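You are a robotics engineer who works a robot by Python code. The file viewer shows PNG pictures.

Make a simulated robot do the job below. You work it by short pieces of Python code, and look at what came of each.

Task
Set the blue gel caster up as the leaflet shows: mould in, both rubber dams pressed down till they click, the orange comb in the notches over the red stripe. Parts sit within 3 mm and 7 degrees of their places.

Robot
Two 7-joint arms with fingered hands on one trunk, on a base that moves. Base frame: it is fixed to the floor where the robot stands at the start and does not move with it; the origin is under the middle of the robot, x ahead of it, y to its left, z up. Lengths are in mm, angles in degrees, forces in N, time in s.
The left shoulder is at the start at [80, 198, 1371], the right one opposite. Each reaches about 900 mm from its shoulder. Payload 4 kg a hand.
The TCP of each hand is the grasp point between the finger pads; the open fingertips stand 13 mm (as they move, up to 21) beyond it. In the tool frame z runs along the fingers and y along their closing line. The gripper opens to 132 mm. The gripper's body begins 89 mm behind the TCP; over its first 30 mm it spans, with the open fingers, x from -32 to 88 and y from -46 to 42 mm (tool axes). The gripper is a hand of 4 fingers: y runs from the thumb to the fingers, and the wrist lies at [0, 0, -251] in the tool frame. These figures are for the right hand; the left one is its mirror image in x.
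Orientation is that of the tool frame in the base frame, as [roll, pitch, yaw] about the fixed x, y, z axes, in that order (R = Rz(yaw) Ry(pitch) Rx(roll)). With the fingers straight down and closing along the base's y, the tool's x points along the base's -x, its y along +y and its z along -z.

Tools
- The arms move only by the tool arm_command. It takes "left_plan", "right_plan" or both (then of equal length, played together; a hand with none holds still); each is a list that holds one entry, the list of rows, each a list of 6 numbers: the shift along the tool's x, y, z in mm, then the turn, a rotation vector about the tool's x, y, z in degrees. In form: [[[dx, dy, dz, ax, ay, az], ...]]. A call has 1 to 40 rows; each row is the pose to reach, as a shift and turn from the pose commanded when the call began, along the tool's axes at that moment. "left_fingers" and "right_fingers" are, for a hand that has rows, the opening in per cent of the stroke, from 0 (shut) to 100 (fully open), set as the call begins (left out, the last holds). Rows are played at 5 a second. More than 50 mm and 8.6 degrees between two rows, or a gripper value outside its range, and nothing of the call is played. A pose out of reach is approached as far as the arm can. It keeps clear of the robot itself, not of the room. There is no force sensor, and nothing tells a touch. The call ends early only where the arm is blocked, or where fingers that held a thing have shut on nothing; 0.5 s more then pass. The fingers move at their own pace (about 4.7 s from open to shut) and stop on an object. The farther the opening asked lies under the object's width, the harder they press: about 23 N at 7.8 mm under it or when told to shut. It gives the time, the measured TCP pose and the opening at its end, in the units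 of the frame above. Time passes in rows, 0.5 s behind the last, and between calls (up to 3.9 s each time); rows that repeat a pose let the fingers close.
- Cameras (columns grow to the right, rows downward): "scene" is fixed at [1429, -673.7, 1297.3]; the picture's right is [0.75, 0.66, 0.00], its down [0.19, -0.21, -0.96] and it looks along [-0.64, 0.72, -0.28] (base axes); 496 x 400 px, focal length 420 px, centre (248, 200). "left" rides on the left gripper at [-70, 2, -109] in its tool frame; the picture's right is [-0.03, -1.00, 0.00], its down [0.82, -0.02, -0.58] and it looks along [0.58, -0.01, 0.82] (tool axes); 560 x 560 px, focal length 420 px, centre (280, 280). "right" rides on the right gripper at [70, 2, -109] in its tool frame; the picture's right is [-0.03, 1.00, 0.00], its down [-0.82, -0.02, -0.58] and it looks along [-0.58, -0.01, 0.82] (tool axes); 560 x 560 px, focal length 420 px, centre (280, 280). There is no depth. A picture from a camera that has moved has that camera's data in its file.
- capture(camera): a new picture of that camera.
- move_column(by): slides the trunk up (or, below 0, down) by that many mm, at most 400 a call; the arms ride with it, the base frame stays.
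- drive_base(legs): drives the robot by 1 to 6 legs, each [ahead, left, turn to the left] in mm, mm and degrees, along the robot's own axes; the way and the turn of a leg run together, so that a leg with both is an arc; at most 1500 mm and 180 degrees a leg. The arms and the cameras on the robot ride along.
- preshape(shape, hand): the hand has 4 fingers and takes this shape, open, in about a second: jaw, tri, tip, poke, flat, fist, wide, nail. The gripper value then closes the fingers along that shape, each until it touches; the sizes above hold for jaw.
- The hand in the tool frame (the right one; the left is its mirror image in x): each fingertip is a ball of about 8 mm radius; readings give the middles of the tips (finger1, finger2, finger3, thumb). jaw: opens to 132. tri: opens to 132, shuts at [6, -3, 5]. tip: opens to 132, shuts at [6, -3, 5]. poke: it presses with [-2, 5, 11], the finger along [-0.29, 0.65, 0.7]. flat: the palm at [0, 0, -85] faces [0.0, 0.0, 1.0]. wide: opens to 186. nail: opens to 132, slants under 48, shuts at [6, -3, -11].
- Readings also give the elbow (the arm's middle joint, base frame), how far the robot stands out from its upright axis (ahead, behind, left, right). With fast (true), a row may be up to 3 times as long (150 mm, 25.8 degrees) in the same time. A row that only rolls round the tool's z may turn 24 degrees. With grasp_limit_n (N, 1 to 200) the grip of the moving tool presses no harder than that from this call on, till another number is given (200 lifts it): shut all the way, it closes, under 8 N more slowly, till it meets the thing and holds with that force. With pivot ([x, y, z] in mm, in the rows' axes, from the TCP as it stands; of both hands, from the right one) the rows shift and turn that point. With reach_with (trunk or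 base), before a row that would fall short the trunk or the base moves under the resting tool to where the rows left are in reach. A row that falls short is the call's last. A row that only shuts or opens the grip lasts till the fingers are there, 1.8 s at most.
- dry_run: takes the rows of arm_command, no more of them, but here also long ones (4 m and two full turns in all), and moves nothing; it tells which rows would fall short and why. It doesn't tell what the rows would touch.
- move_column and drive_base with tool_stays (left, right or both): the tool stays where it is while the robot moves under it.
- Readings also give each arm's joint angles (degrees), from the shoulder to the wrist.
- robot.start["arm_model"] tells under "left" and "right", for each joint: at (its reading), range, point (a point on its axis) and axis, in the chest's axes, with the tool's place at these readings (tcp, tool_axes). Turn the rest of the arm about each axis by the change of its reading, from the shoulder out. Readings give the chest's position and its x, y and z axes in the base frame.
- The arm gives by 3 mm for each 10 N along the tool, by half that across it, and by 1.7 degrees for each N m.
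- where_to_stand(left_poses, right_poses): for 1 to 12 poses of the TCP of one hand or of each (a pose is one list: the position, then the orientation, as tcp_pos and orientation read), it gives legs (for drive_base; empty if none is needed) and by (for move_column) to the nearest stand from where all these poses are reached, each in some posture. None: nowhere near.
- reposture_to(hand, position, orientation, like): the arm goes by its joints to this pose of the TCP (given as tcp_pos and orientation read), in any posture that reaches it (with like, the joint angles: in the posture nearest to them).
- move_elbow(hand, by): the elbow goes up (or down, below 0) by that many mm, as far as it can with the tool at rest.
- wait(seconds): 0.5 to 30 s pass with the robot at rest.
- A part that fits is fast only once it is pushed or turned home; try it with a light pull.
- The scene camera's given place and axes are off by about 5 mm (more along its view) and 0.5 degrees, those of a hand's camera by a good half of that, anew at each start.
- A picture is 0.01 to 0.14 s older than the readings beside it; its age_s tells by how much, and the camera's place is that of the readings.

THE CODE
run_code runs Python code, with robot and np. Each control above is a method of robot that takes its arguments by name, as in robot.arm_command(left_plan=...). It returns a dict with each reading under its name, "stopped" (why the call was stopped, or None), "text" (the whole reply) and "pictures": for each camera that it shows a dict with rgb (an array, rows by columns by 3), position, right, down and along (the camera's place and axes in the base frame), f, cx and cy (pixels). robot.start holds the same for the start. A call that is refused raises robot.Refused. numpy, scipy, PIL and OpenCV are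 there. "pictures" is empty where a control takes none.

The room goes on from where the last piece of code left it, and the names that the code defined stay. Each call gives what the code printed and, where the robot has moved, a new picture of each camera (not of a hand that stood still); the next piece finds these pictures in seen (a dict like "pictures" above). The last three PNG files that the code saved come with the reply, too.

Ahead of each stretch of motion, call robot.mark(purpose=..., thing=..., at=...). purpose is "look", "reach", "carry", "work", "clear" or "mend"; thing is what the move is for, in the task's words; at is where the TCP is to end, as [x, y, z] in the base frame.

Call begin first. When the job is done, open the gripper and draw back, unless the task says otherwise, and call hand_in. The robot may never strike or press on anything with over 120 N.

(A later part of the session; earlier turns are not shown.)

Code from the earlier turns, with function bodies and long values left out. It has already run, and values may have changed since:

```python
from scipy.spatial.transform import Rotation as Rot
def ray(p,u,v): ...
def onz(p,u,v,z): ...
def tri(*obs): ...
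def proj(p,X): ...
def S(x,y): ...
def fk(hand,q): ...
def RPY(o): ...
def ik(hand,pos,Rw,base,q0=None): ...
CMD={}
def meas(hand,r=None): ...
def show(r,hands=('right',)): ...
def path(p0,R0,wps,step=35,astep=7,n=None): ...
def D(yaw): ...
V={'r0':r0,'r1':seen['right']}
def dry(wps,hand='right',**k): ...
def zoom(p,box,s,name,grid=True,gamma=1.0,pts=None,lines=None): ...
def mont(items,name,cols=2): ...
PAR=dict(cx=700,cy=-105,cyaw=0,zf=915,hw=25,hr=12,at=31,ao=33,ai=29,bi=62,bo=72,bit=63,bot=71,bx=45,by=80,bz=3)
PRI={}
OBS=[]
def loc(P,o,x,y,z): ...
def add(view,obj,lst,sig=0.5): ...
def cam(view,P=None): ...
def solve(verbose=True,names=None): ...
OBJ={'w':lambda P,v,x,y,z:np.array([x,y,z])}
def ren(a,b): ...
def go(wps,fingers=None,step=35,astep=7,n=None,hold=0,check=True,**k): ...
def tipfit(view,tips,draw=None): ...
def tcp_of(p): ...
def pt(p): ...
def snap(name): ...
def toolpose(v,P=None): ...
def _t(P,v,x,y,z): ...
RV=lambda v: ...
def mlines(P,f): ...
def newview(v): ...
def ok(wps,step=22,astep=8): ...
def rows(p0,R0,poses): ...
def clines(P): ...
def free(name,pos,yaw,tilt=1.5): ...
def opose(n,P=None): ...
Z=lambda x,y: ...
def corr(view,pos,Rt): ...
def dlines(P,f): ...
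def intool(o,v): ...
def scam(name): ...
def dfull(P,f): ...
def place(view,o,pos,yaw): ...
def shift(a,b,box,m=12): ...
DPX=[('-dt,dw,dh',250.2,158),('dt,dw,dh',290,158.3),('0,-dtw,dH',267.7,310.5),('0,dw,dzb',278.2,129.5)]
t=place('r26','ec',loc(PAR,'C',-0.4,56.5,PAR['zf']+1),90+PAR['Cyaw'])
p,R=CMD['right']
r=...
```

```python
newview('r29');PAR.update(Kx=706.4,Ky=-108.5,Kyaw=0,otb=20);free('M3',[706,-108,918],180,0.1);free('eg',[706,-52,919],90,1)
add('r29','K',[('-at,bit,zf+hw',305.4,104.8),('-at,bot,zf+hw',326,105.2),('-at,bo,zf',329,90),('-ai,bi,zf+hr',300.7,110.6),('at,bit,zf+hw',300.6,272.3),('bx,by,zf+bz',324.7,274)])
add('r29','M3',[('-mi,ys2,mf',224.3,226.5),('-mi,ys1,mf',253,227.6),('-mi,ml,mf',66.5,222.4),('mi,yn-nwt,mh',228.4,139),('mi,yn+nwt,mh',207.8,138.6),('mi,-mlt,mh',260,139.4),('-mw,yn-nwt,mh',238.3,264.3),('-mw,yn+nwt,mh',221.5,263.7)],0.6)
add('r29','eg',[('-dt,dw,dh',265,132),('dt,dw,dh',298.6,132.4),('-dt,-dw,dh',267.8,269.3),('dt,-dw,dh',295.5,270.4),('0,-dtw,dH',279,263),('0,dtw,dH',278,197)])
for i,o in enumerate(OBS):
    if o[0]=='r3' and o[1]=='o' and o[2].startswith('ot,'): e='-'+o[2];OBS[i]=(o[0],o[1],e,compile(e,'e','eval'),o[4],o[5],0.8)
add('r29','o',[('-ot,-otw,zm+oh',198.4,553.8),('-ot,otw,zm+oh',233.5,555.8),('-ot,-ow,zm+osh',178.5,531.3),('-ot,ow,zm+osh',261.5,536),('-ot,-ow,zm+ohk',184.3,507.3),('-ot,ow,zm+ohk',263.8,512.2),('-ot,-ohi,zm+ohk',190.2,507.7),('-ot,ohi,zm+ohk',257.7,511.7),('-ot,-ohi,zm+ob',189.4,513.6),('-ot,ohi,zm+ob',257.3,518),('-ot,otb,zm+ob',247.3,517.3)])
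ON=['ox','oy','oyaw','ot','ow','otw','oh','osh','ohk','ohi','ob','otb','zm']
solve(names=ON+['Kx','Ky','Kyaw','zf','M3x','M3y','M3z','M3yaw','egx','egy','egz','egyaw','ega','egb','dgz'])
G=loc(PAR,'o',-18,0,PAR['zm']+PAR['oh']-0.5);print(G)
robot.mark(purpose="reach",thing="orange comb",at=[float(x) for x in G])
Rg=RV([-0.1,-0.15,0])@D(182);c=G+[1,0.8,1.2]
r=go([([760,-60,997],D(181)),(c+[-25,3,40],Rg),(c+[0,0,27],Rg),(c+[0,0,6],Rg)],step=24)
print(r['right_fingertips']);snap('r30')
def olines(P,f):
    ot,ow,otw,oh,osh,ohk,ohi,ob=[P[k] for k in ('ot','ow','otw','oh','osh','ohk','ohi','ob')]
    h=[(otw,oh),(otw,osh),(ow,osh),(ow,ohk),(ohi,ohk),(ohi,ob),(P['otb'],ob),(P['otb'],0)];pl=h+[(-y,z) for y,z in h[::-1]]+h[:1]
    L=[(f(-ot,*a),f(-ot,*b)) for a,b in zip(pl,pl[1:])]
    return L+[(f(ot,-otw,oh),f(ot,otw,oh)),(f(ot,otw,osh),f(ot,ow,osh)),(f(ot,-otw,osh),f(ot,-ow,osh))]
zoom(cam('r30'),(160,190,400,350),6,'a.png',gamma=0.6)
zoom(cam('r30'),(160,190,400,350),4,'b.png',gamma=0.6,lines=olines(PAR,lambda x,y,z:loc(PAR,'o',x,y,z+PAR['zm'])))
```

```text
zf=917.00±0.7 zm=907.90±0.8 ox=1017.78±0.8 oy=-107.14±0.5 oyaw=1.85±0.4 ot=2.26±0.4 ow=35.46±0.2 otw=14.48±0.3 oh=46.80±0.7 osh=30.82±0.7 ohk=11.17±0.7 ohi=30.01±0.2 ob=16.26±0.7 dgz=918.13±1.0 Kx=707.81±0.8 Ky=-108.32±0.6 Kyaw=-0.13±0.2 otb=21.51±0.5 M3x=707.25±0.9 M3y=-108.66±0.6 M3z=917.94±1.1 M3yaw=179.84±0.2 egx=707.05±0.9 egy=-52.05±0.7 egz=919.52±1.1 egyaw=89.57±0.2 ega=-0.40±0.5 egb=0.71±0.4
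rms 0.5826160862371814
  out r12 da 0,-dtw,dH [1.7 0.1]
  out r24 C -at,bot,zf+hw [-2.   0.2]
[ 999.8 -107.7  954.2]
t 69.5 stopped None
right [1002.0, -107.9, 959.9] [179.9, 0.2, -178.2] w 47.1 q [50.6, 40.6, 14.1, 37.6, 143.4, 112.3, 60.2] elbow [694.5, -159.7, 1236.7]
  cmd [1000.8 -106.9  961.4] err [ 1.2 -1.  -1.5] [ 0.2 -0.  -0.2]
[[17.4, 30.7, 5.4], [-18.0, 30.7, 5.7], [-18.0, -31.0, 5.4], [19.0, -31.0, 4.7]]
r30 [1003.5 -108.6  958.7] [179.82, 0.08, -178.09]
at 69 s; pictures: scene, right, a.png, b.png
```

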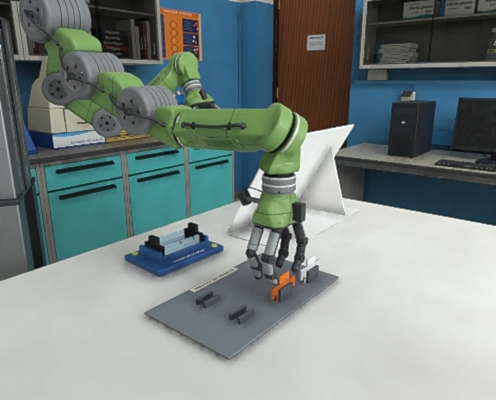

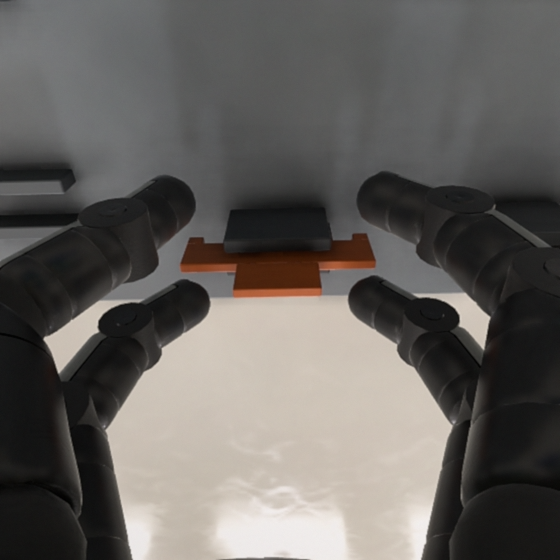

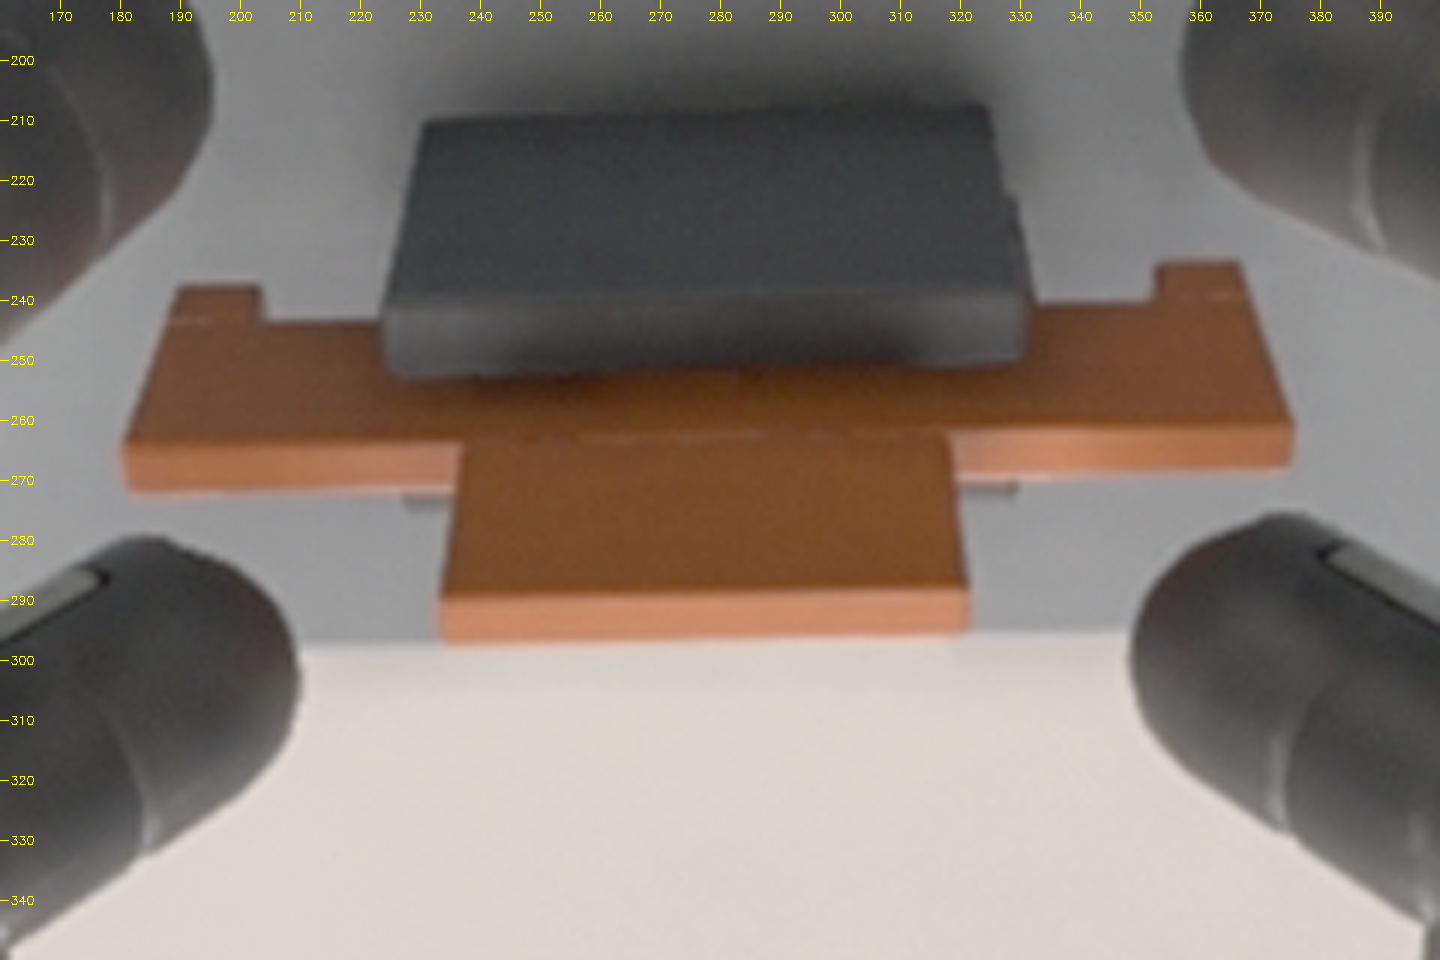

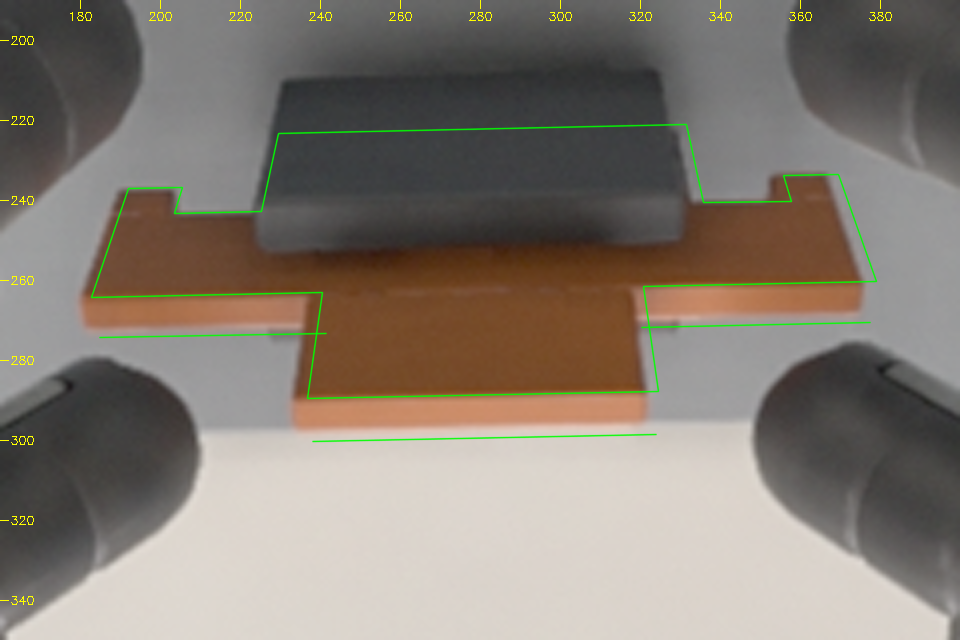

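```python
newview('r30');PAR.update(ohj=29.5)
for i,o in enumerate(OBS):
    if o[1]=='o' and 'ohi,zm+ob' in o[2]: e=o[2].replace('ohi','ohj');OBS[i]=(o[0],o[1],e,compile(e,'e','eval'))+o[4:]
Z=lambda x,y:(160+x/6,190+y/6)
add('r30','o',[('-ot,-otw,zm+oh',*Z(439,598)),('-ot,otw,zm+oh',*Z(971,589)),('ot,-otw,zm+oh',*Z(441,644)),('ot,otw,zm+oh',*Z(970,634)),('-ot,-ow,zm+osh',*Z(120,444)),('-ot,ow,zm+osh',*Z(1296,423)),('ot,-ow,zm+osh',*Z(127,492)),('ot,ow,zm+osh',*Z(1292,469)),('-ot,-ow,zm+ohk',*Z(178,286)),('-ot,ow,zm+ohk',*Z(1240,260)),('-ot,-ohi,zm+ohk',*Z(261,285)),('-ot,ohi,zm+ohk',*Z(1156,263)),('-ot,-ohj,zm+ob',*Z(266,321)),('-ot,ohj,zm+ob',*Z(1153,301)),('-ot,-otw,zm+osh',*Z(460,442)),('-ot,otw,zm+osh',*Z(948,430))])
tf=tipfit('r30',[[18,31,5],[-18,31,5],[-18,-31,5],[18,-31,5]])
solve(names=ON+['ohj','H0','H1','H2'])
P,R=toolpose('r30');print(P,Rot.from_matrix(R).as_euler('xyz',degrees=True))
for y in (-PAR['otw'],PAR['otw']): print('tab top corner in tool',R.T@(loc(PAR,'o',0,y,PAR['zm']+PAR['oh'])-P))
for t_,uv in tf:
    o,d=ray(cam('r30'),*uv);o=R.T@(o-P);d=R.T@d;print('tip in tool',o+d*(5-o[2])/d[2])
zoom(scam('r30'),(240,235,330,310),14,'a.png',gamma=0.7,pts=[proj(cam('s'),P+R@np.array(t_)) for t_ in [[18,31,5],[-18,31,5],[-18,-31,5],[18,-31,5]]],lines=olines(PAR,lambda x,y,z:loc(PAR,'o',x,y,z+PAR['zm'])))
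```

```text
r30 [18. 31.  5.] 33 uv [384.7 200.3] pred [383.4 197.2] r 8.01 rms 0.11
r30 [-18.  31.   5.] 33 uv [373.3 301.1] pred [371.3 295. ] r 8.47 rms 0.15
r30 [-18. -31.   5.] 33 uv [184.8 305. ] pred [190.8 298.8] r 8.58 rms 0.14
r30 [ 18. -31.   5.] 33 uv [167.1 204.2] pred [172.5 202.4] r 8.18 rms 0.09
H0=1.10±0.3 H1=-1.76±0.3 H2=1.28±0.3 zm=907.81±0.7 ox=1017.86±0.7 oy=-107.42±0.4 oyaw=1.91±0.2 ot=1.65±0.1 ow=35.67±0.2 otw=14.79±0.1 oh=46.57±0.6 osh=30.61±0.6 ohk=10.81±0.6 ohi=30.06±0.2 ob=15.88±0.7 otb=21.59±0.5 ohj=29.26±0.2
rms 0.5971211482683928
  out r12 da 0,-dtw,dH [1.7 0.1]
  out r24 C -at,bot,zf+hw [-2.   0.2]
[1003.5 -107.8  959.2] [ 179.8    0.1 -178.1]
tab top corner in tool [-14.4 -14.9   4.8]
tab top corner in tool [-14.4  14.7   4.9]
tip in tool [18.3 31.8  5. ]
tip in tool [-18.8  32.4   5. ]
tip in tool [-19. -32.   5.]
tip in tool [ 18.6 -31.3   5. ]
at 69 s; pictures: a.png
```

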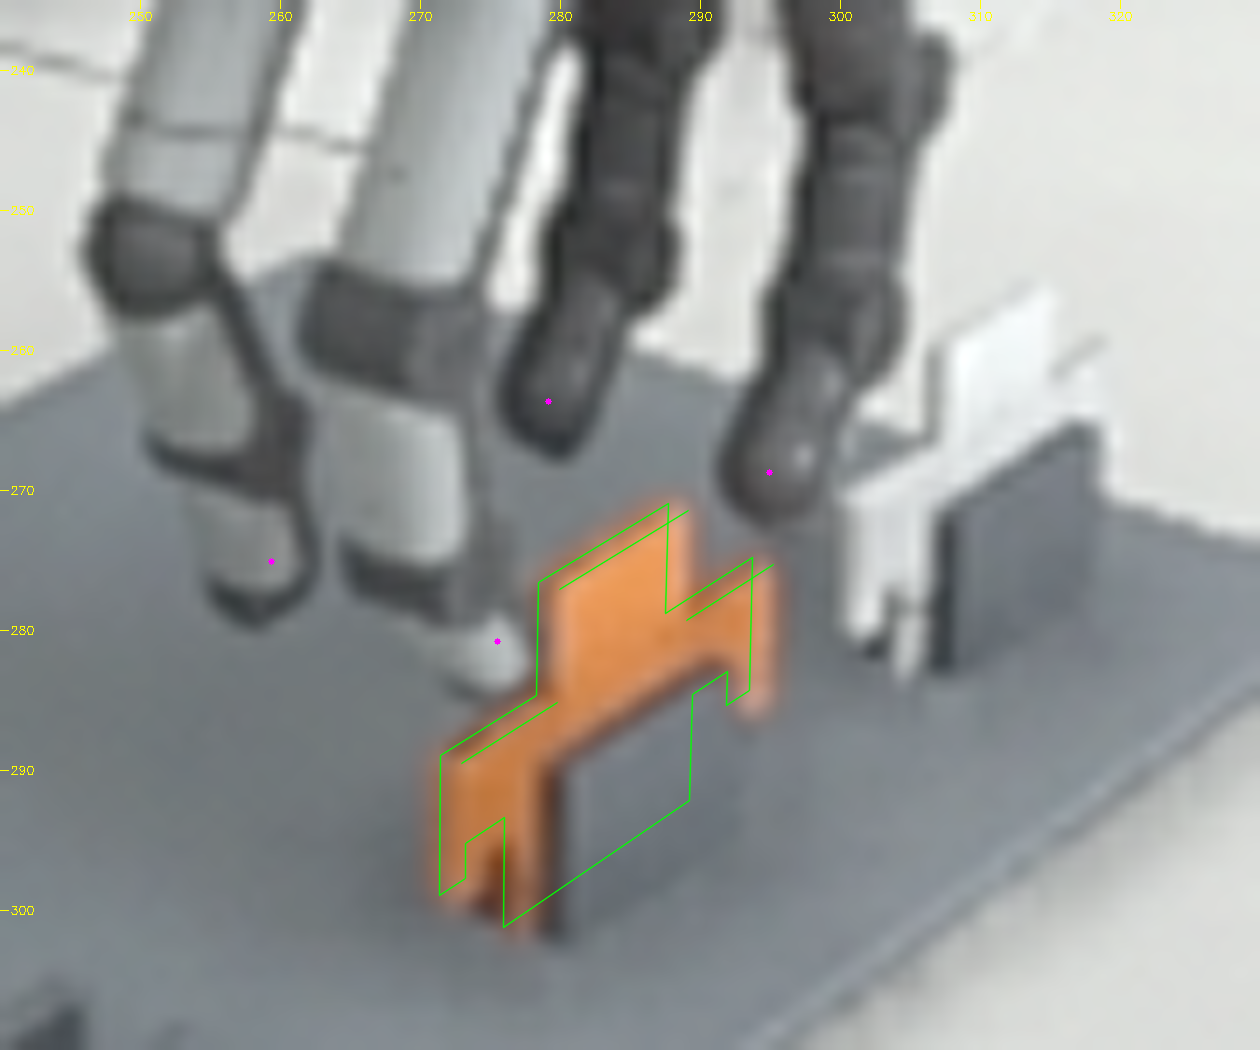

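```python
P,R=toolpose('r30');cur=R.T@(loc(PAR,'o',0,0,PAR['zm']+PAR['oh'])-P);dlt=R@(cur-[-18.3,0.1,-1.5]);print(dlt)
p,Rc=CMD['right']
r=go([(p+dlt,Rc)],fingers=26,step=4)
print(r['right_fingertips']);snap('r31')
zoom(cam('r31'),(160,200,400,360),6,'a.png',gamma=0.6)
```

```text
[-3.9 -0.3 -6.4]
t 71.0 stopped None
right [997.4, -106.7, 955.0] [179.9, 0.3, -178.2] w 34.4 q [50.5, 38.9, 14.6, 38.9, 143.4, 112.3, 60.3] elbow [689.9, -154.3, 1232.3]
  cmd [ 996.9 -107.2  955. ] err [ 0.5  0.5 -0. ] [ 0.2 -0.1 -0.2]
[[17.9, 24.7, 5.1], [-18.5, 25.0, 5.5], [-18.1, -25.0, 5.7], [19.4, -25.1, 5.1]]
r31 [ 997.9 -107.2  953.6] [179.84, 0.26, -178.19]
at 71 s; pictures: scene, right, a.png
```

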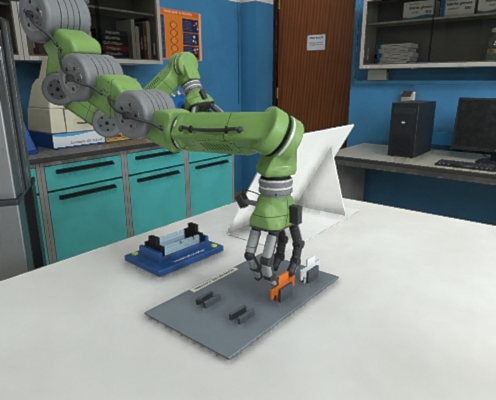

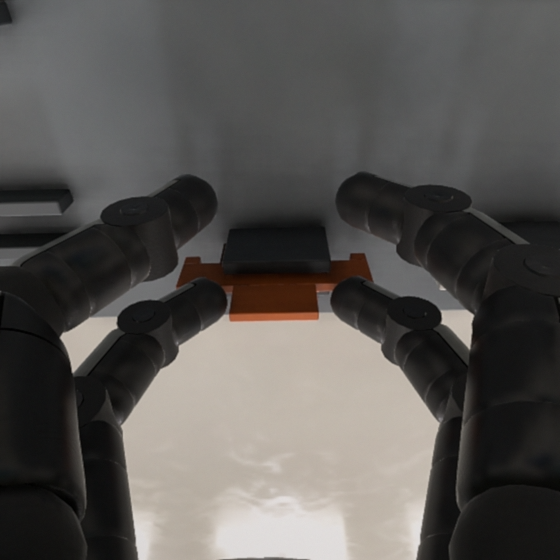

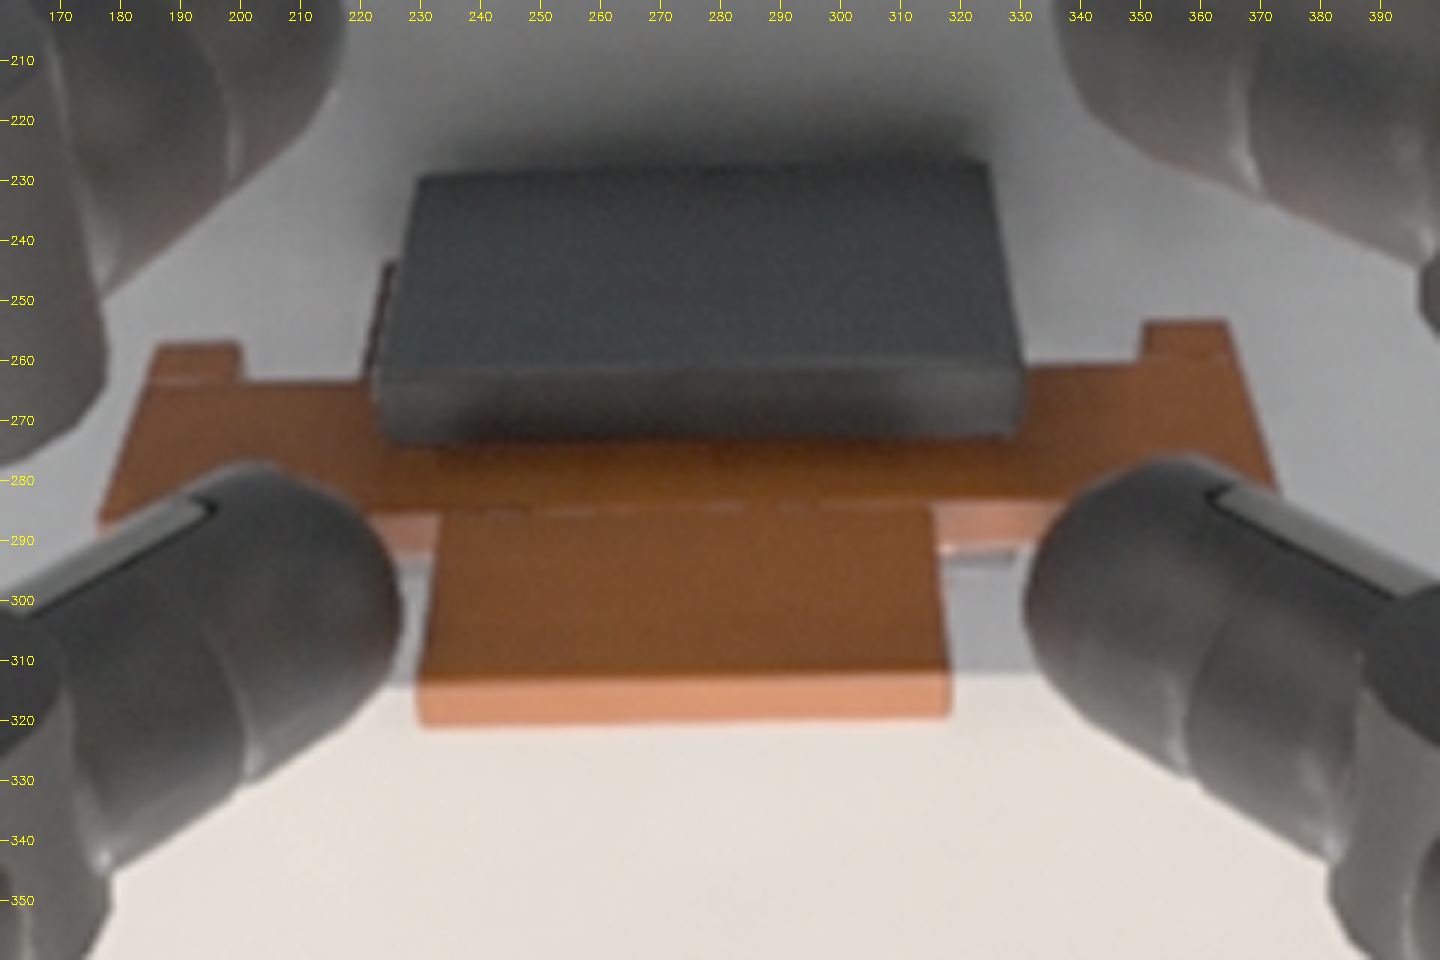

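```python
newview('r31');free('oa',[1017.9,-108,907.8],1.9,0.7);PRI['oaz']=(907.8,0.5)
Z=lambda x,y:(160+x/6,200+y/6)
add('r31','oa',[('-ot,-otw,oh',*Z(416,683)),('-ot,otw,oh',*Z(952,672)),('ot,-otw,oh',*Z(421,728)),('ot,otw,oh',*Z(951,717)),('-ot,-ow,osh',*Z(96,521)),('-ot,-ow,ohk',*Z(156,344)),('-ot,ow,ohk',*Z(1226,319)),('-ot,-ohi,ohk',*Z(240,341)),('-ot,ohi,ohk',*Z(1143,322)),('-ot,-ohj,ob',*Z(244,381)),('-ot,ohj,ob',*Z(1139,361)),('-ot,-otw,osh',*Z(439,514)),('-ot,otw,osh',*Z(933,502))])
solve(names=['oax','oay','oaz','oayaw','oaa','oab']);a,B=intool('oa','r31')
for y in (-PAR['otw'],PAR['otw']): print('tab top corner in tool',a+B@[0,y,PAR['oh']],'grip',a+B@[0,y,PAR['oh']-6])
P,R=toolpose('r31')
for uv in ((227.2,302.5),(330.6,300.5)):
    o,d=ray(cam('r31'),*uv);o=R.T@(o-P);d=R.T@d;print('tip nose in tool',o+d*(5.3-o[2])/d[2])
```

```text
oax=1018.30±1.1 oay=-107.89±1.0 oaz=907.78±0.5 oayaw=1.95±0.2 oaa=0.01±0.2 oab=-0.10±0.3
rms 0.5910884474478658
  out r12 da 0,-dtw,dH [1.7 0.1]
  out r24 C -at,bot,zf+hw [-2.   0.2]
  out r29 o -ot,ohj,zm+ob [-1.3 -0.4]
tool [ 997.9 -107.2  953.7] [ 179.8    0.3 -178.2] | obj origin in tool [-20.2  -1.5  46. ] up [-0.2  0.2] yaw 89.9
tab top corner in tool [-20.3 -16.2  -0.6] grip [-20.3 -16.2   5.4]
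tab top corner in tool [-20.2  13.5  -0.5] grip [-20.2  13.4   5.5]
tip nose in tool [-18.5 -17.4   5.3]
tip nose in tool [-18.5  17.9   5.3]
at 71 s; pictures: none, as the robot has not moved
```

```python
p,Rc=CMD['right']
r=go([(p+[1.8,-1.4,-0.6],Rc)],step=4)
snap('r32');print(shift('r31','r32',(238,290,310,326)),shift('r31','r32',(180,250,215,272)),shift('r31','r32',(340,246,372,270)))
zoom(cam('r32'),(160,200,400,360),6,'a.png',gamma=0.6)
```

```text
t 71.7 stopped None
right [998.2, -110.9, 954.5] [179.9, 0.3, -178.2] w 34.4 q [50.8, 39.4, 14.3, 38.5, 143.6, 111.9, 60.3] elbow [693.2, -155.9, 1231.8]
  cmd [ 998.7 -108.6  954.4] err [-0.5 -2.3  0.1] [ 0.2 -0.1 -0.2]
r32 [ 999.3 -111.   953.4] [179.86, 0.27, -178.25]
[-3.57, -1.3, 1.0] [2.47, -1.65, 0.99] [3.26, -3.04, 0.99]
at 72 s; pictures: scene, a.png
```

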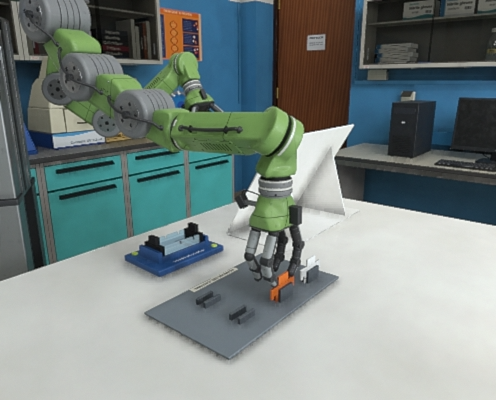

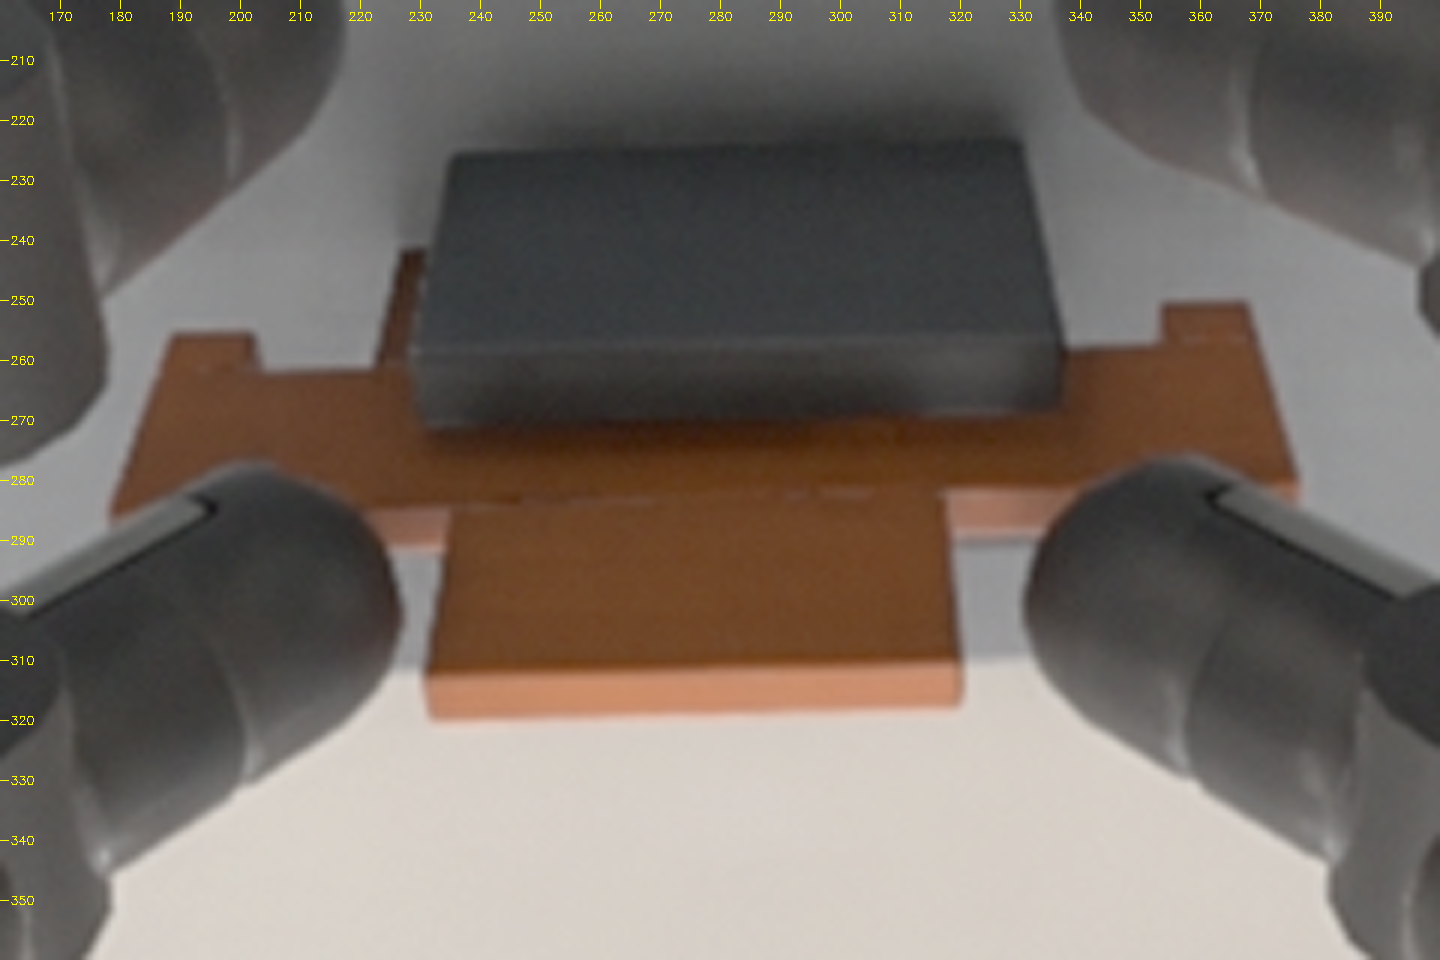

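```python
p,Rc=CMD['right']
r=go([(p,Rc)],fingers=18,grasp_limit_n=10)
print(r['right_fingertips']);snap('r33')
zoom(cam('r33'),(160,160,400,360),6,'a.png',gamma=0.6)
```

```text
t 72.8 stopped None
right [998.1, -110.8, 954.1] [179.9, 0.3, -178.2] w 22.5 q [50.8, 39.4, 14.3, 38.5, 143.6, 111.9, 60.3] elbow [693.2, -155.9, 1231.8]
  cmd [ 998.7 -108.6  954.4] err [-0.6 -2.2 -0.3] [ 0.2 -0.1 -0.2]
[[18.3, 8.2, 1.1], [-18.1, 20.5, 3.7], [-17.4, -20.3, 5.3], [18.4, -11.1, 2.3]]
r33 [ 999.2 -110.9  953.1] [179.85, 0.25, -178.25]
at 73 s; pictures: scene, right, a.png
```

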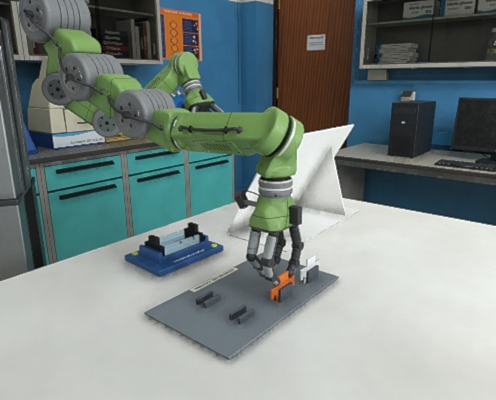

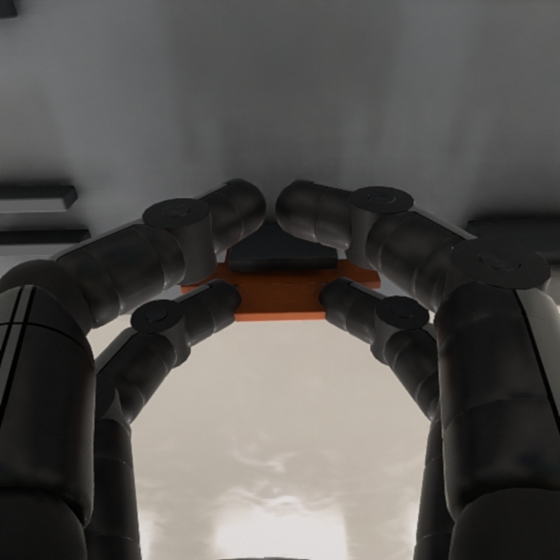

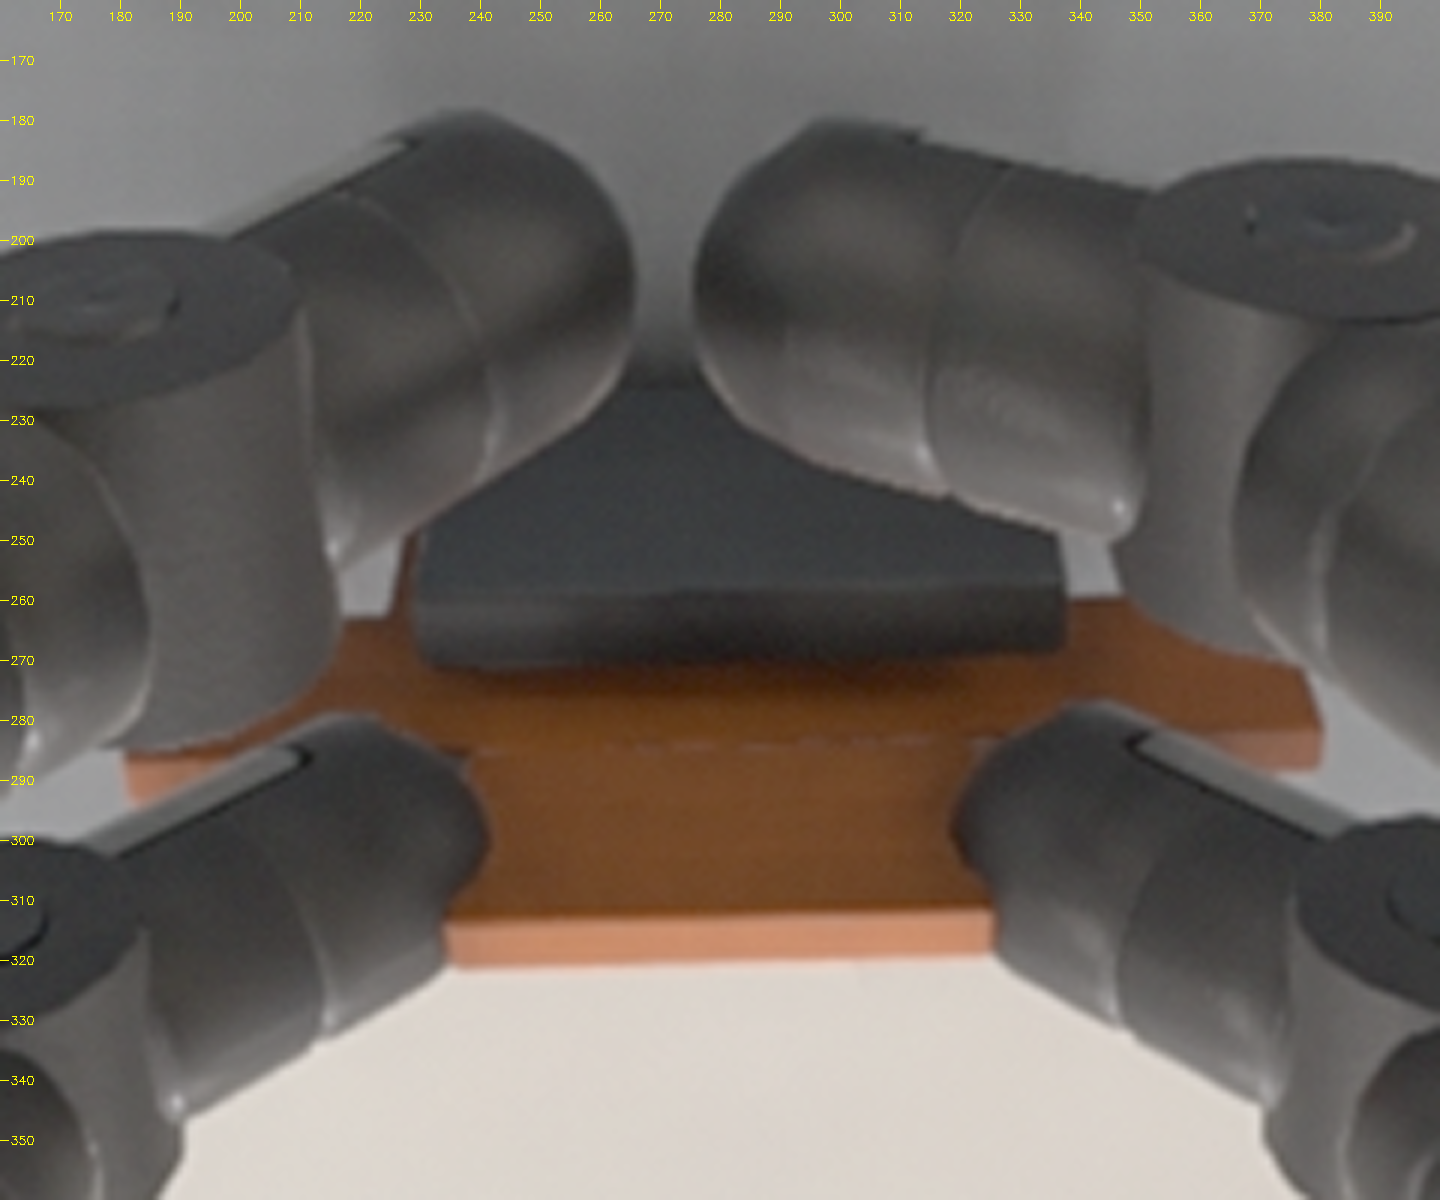

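```python
N=OBJ['M3'](PAR,0,0,PAR['yn'],PAR['nz']);print('notch bottom centre',N)
robot.mark(purpose="carry",thing="orange comb",at=[float(x) for x in N+[0,-19,29]])
p,Rc=CMD['right']
r=go([(p+[0,0,18],Rc)],step=6)
print(r['right_fingertips']);snap('r34');print(shift('r33','r34',(228,295,332,326)))
zoom(cam('r34'),(160,160,400,360),6,'a.png',gamma=0.6)
zoom(scam('r34'),(240,235,330,310),12,'b.png',gamma=0.7)
```

```text
notch bottom centre [707.3 -74.6 938.1]
t 74.0 stopped None
right [997.0, -110.2, 972.3] [179.8, 0.3, -178.2] w 23.8 q [50.7, 37.8, 17.4, 40.0, 141.4, 116.2, 58.0] elbow [689.9, -156.3, 1234.9]
  cmd [ 998.7 -108.6  972.4] err [-1.7 -1.6 -0.1] [ 0.3 -0.1 -0.2]
[[17.8, 19.3, 4.9], [-18.1, 22.0, 6.0], [-18.0, -20.8, 6.0], [19.0, -20.4, 5.3]]
r34 [ 998.  -110.5  969.9] [179.88, 0.32, -178.19]
[-0.75, -3.98, 0.99]
at 74 s; pictures: scene, right, a.png, b.png
```

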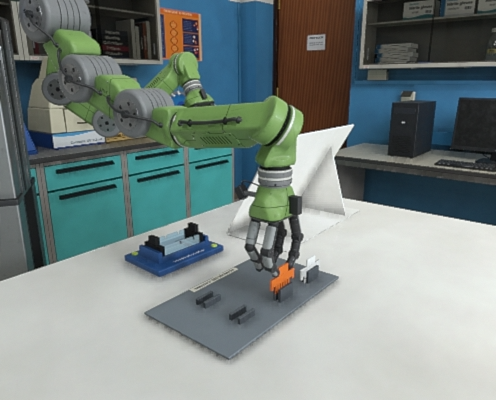

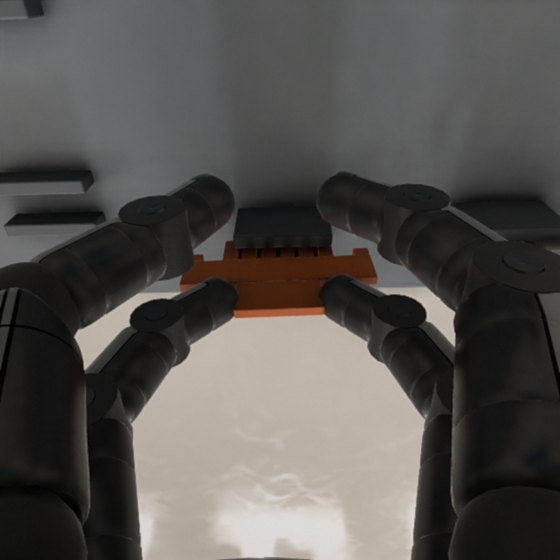

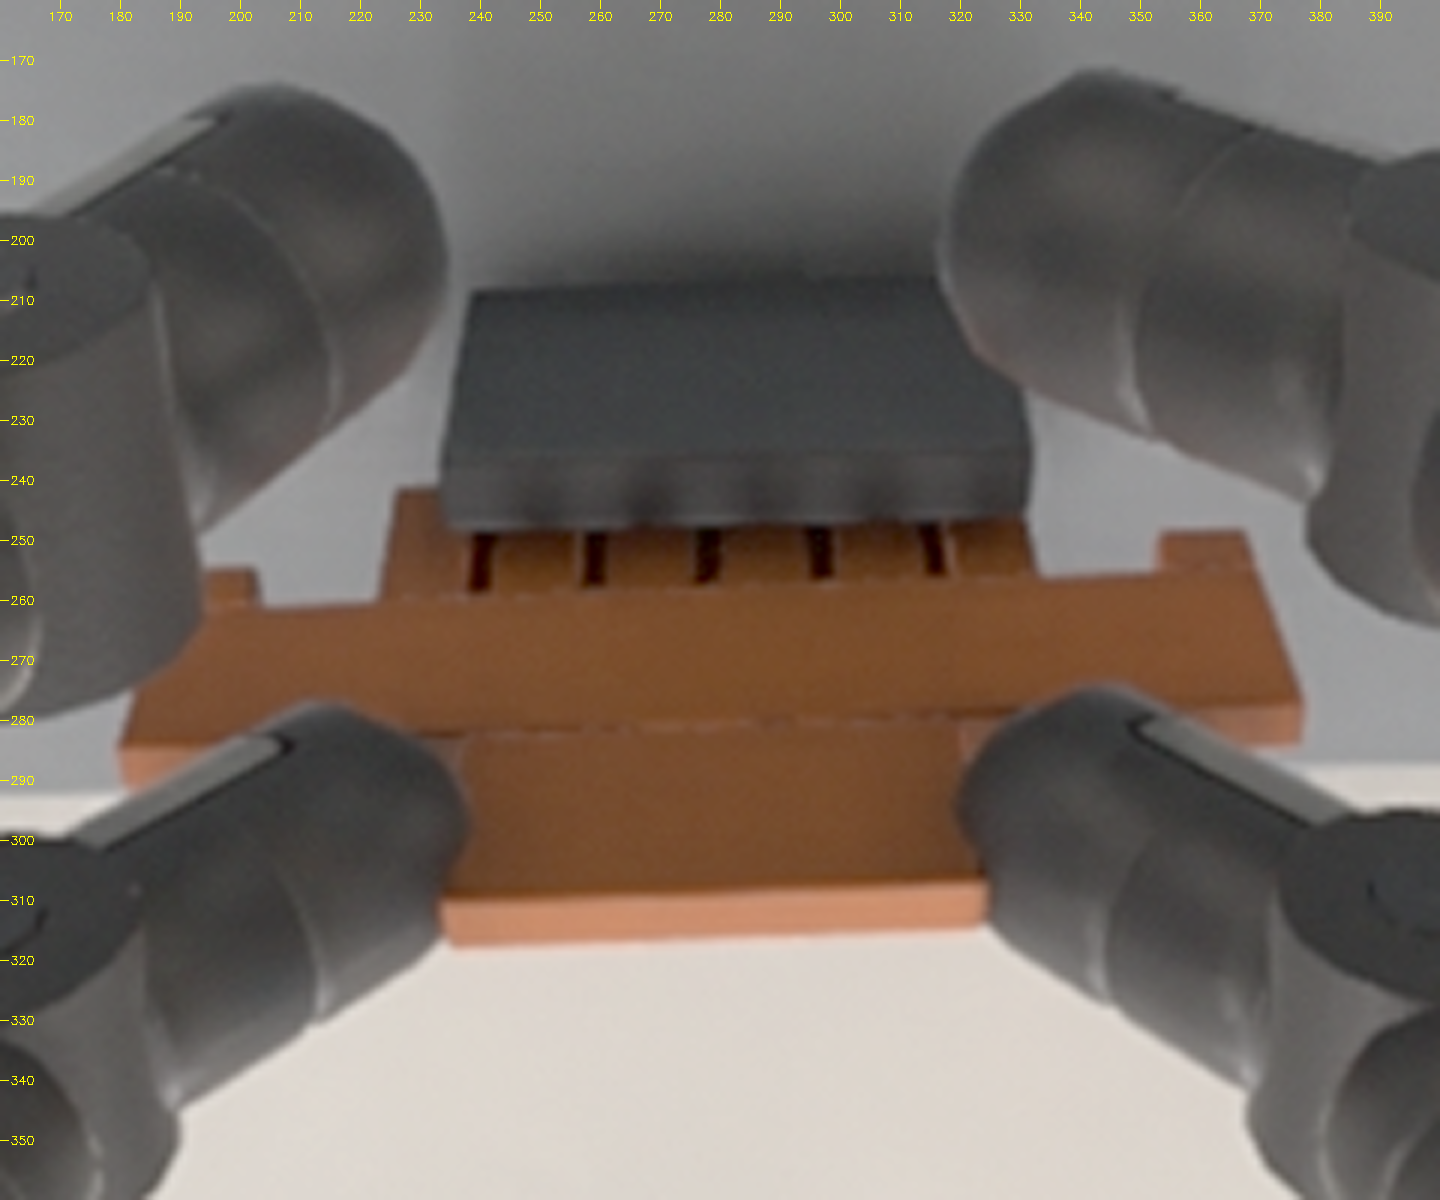

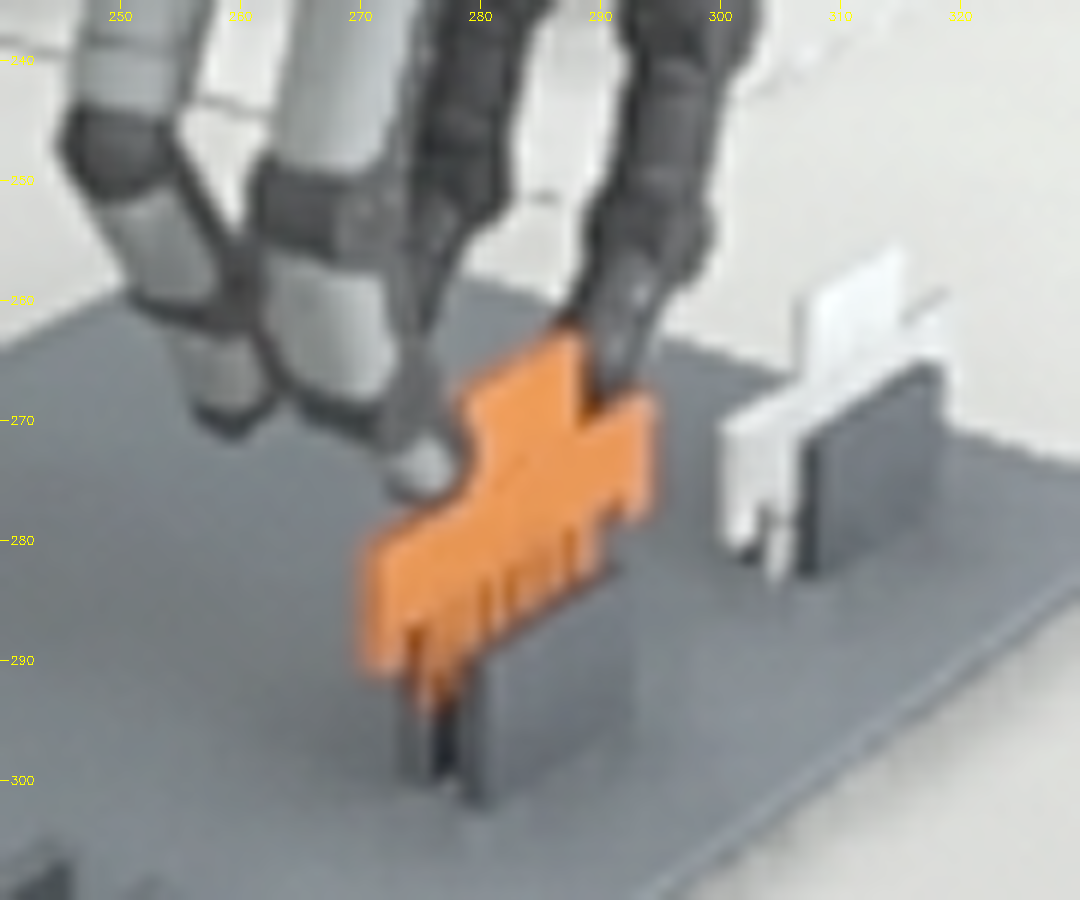

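```python
p,Rc=CMD['right']
r=go([(p+[0,0,20],Rc),([980,-108,1003],D(189)),([880,-101,1004],D(232)),([785,-94,1002],D(267)),([725,-92.3,999],D(269.3)),([708.8,-92.2,995],D(269.3))],step=17,astep=6.5)
print(r['right_fingertips']);snap('r35');print(shift('r34','r35',(228,292,332,322)))
zoom(cam('r35'),(160,160,400,360),6,'a.png',gamma=0.6)
zoom(cam('r35'),(140,0,420,200),5,'c.png',gamma=0.6)
zoom(scam('r35'),(140,190,230,270),12,'b.png',gamma=0.7)
```

```text
t 79.5 stopped None
right [709.0, -94.8, 993.7] [-180.0, 0.0, -90.6] w 24.0 q [39.3, -39.6, 64.4, 87.1, 121.8, 145.6, -37.6] elbow [428.1, -197.3, 1165.7]
  cmd [708.8 -92.2 995. ] err [ 0.2 -2.6 -1.3] [-0.  -0.   0.1]
[[17.8, 19.3, 4.9], [-17.9, 20.2, 5.2], [-17.7, -21.3, 5.4], [19.0, -20.4, 5.3]]
r35 [708.5 -93.6 992.2] [-179.89, 0.13, -90.58]
[np.int64(12), np.int64(12), 0.6696338057518005]
at 80 s; pictures: scene, right, a.png, c.png, b.png
```

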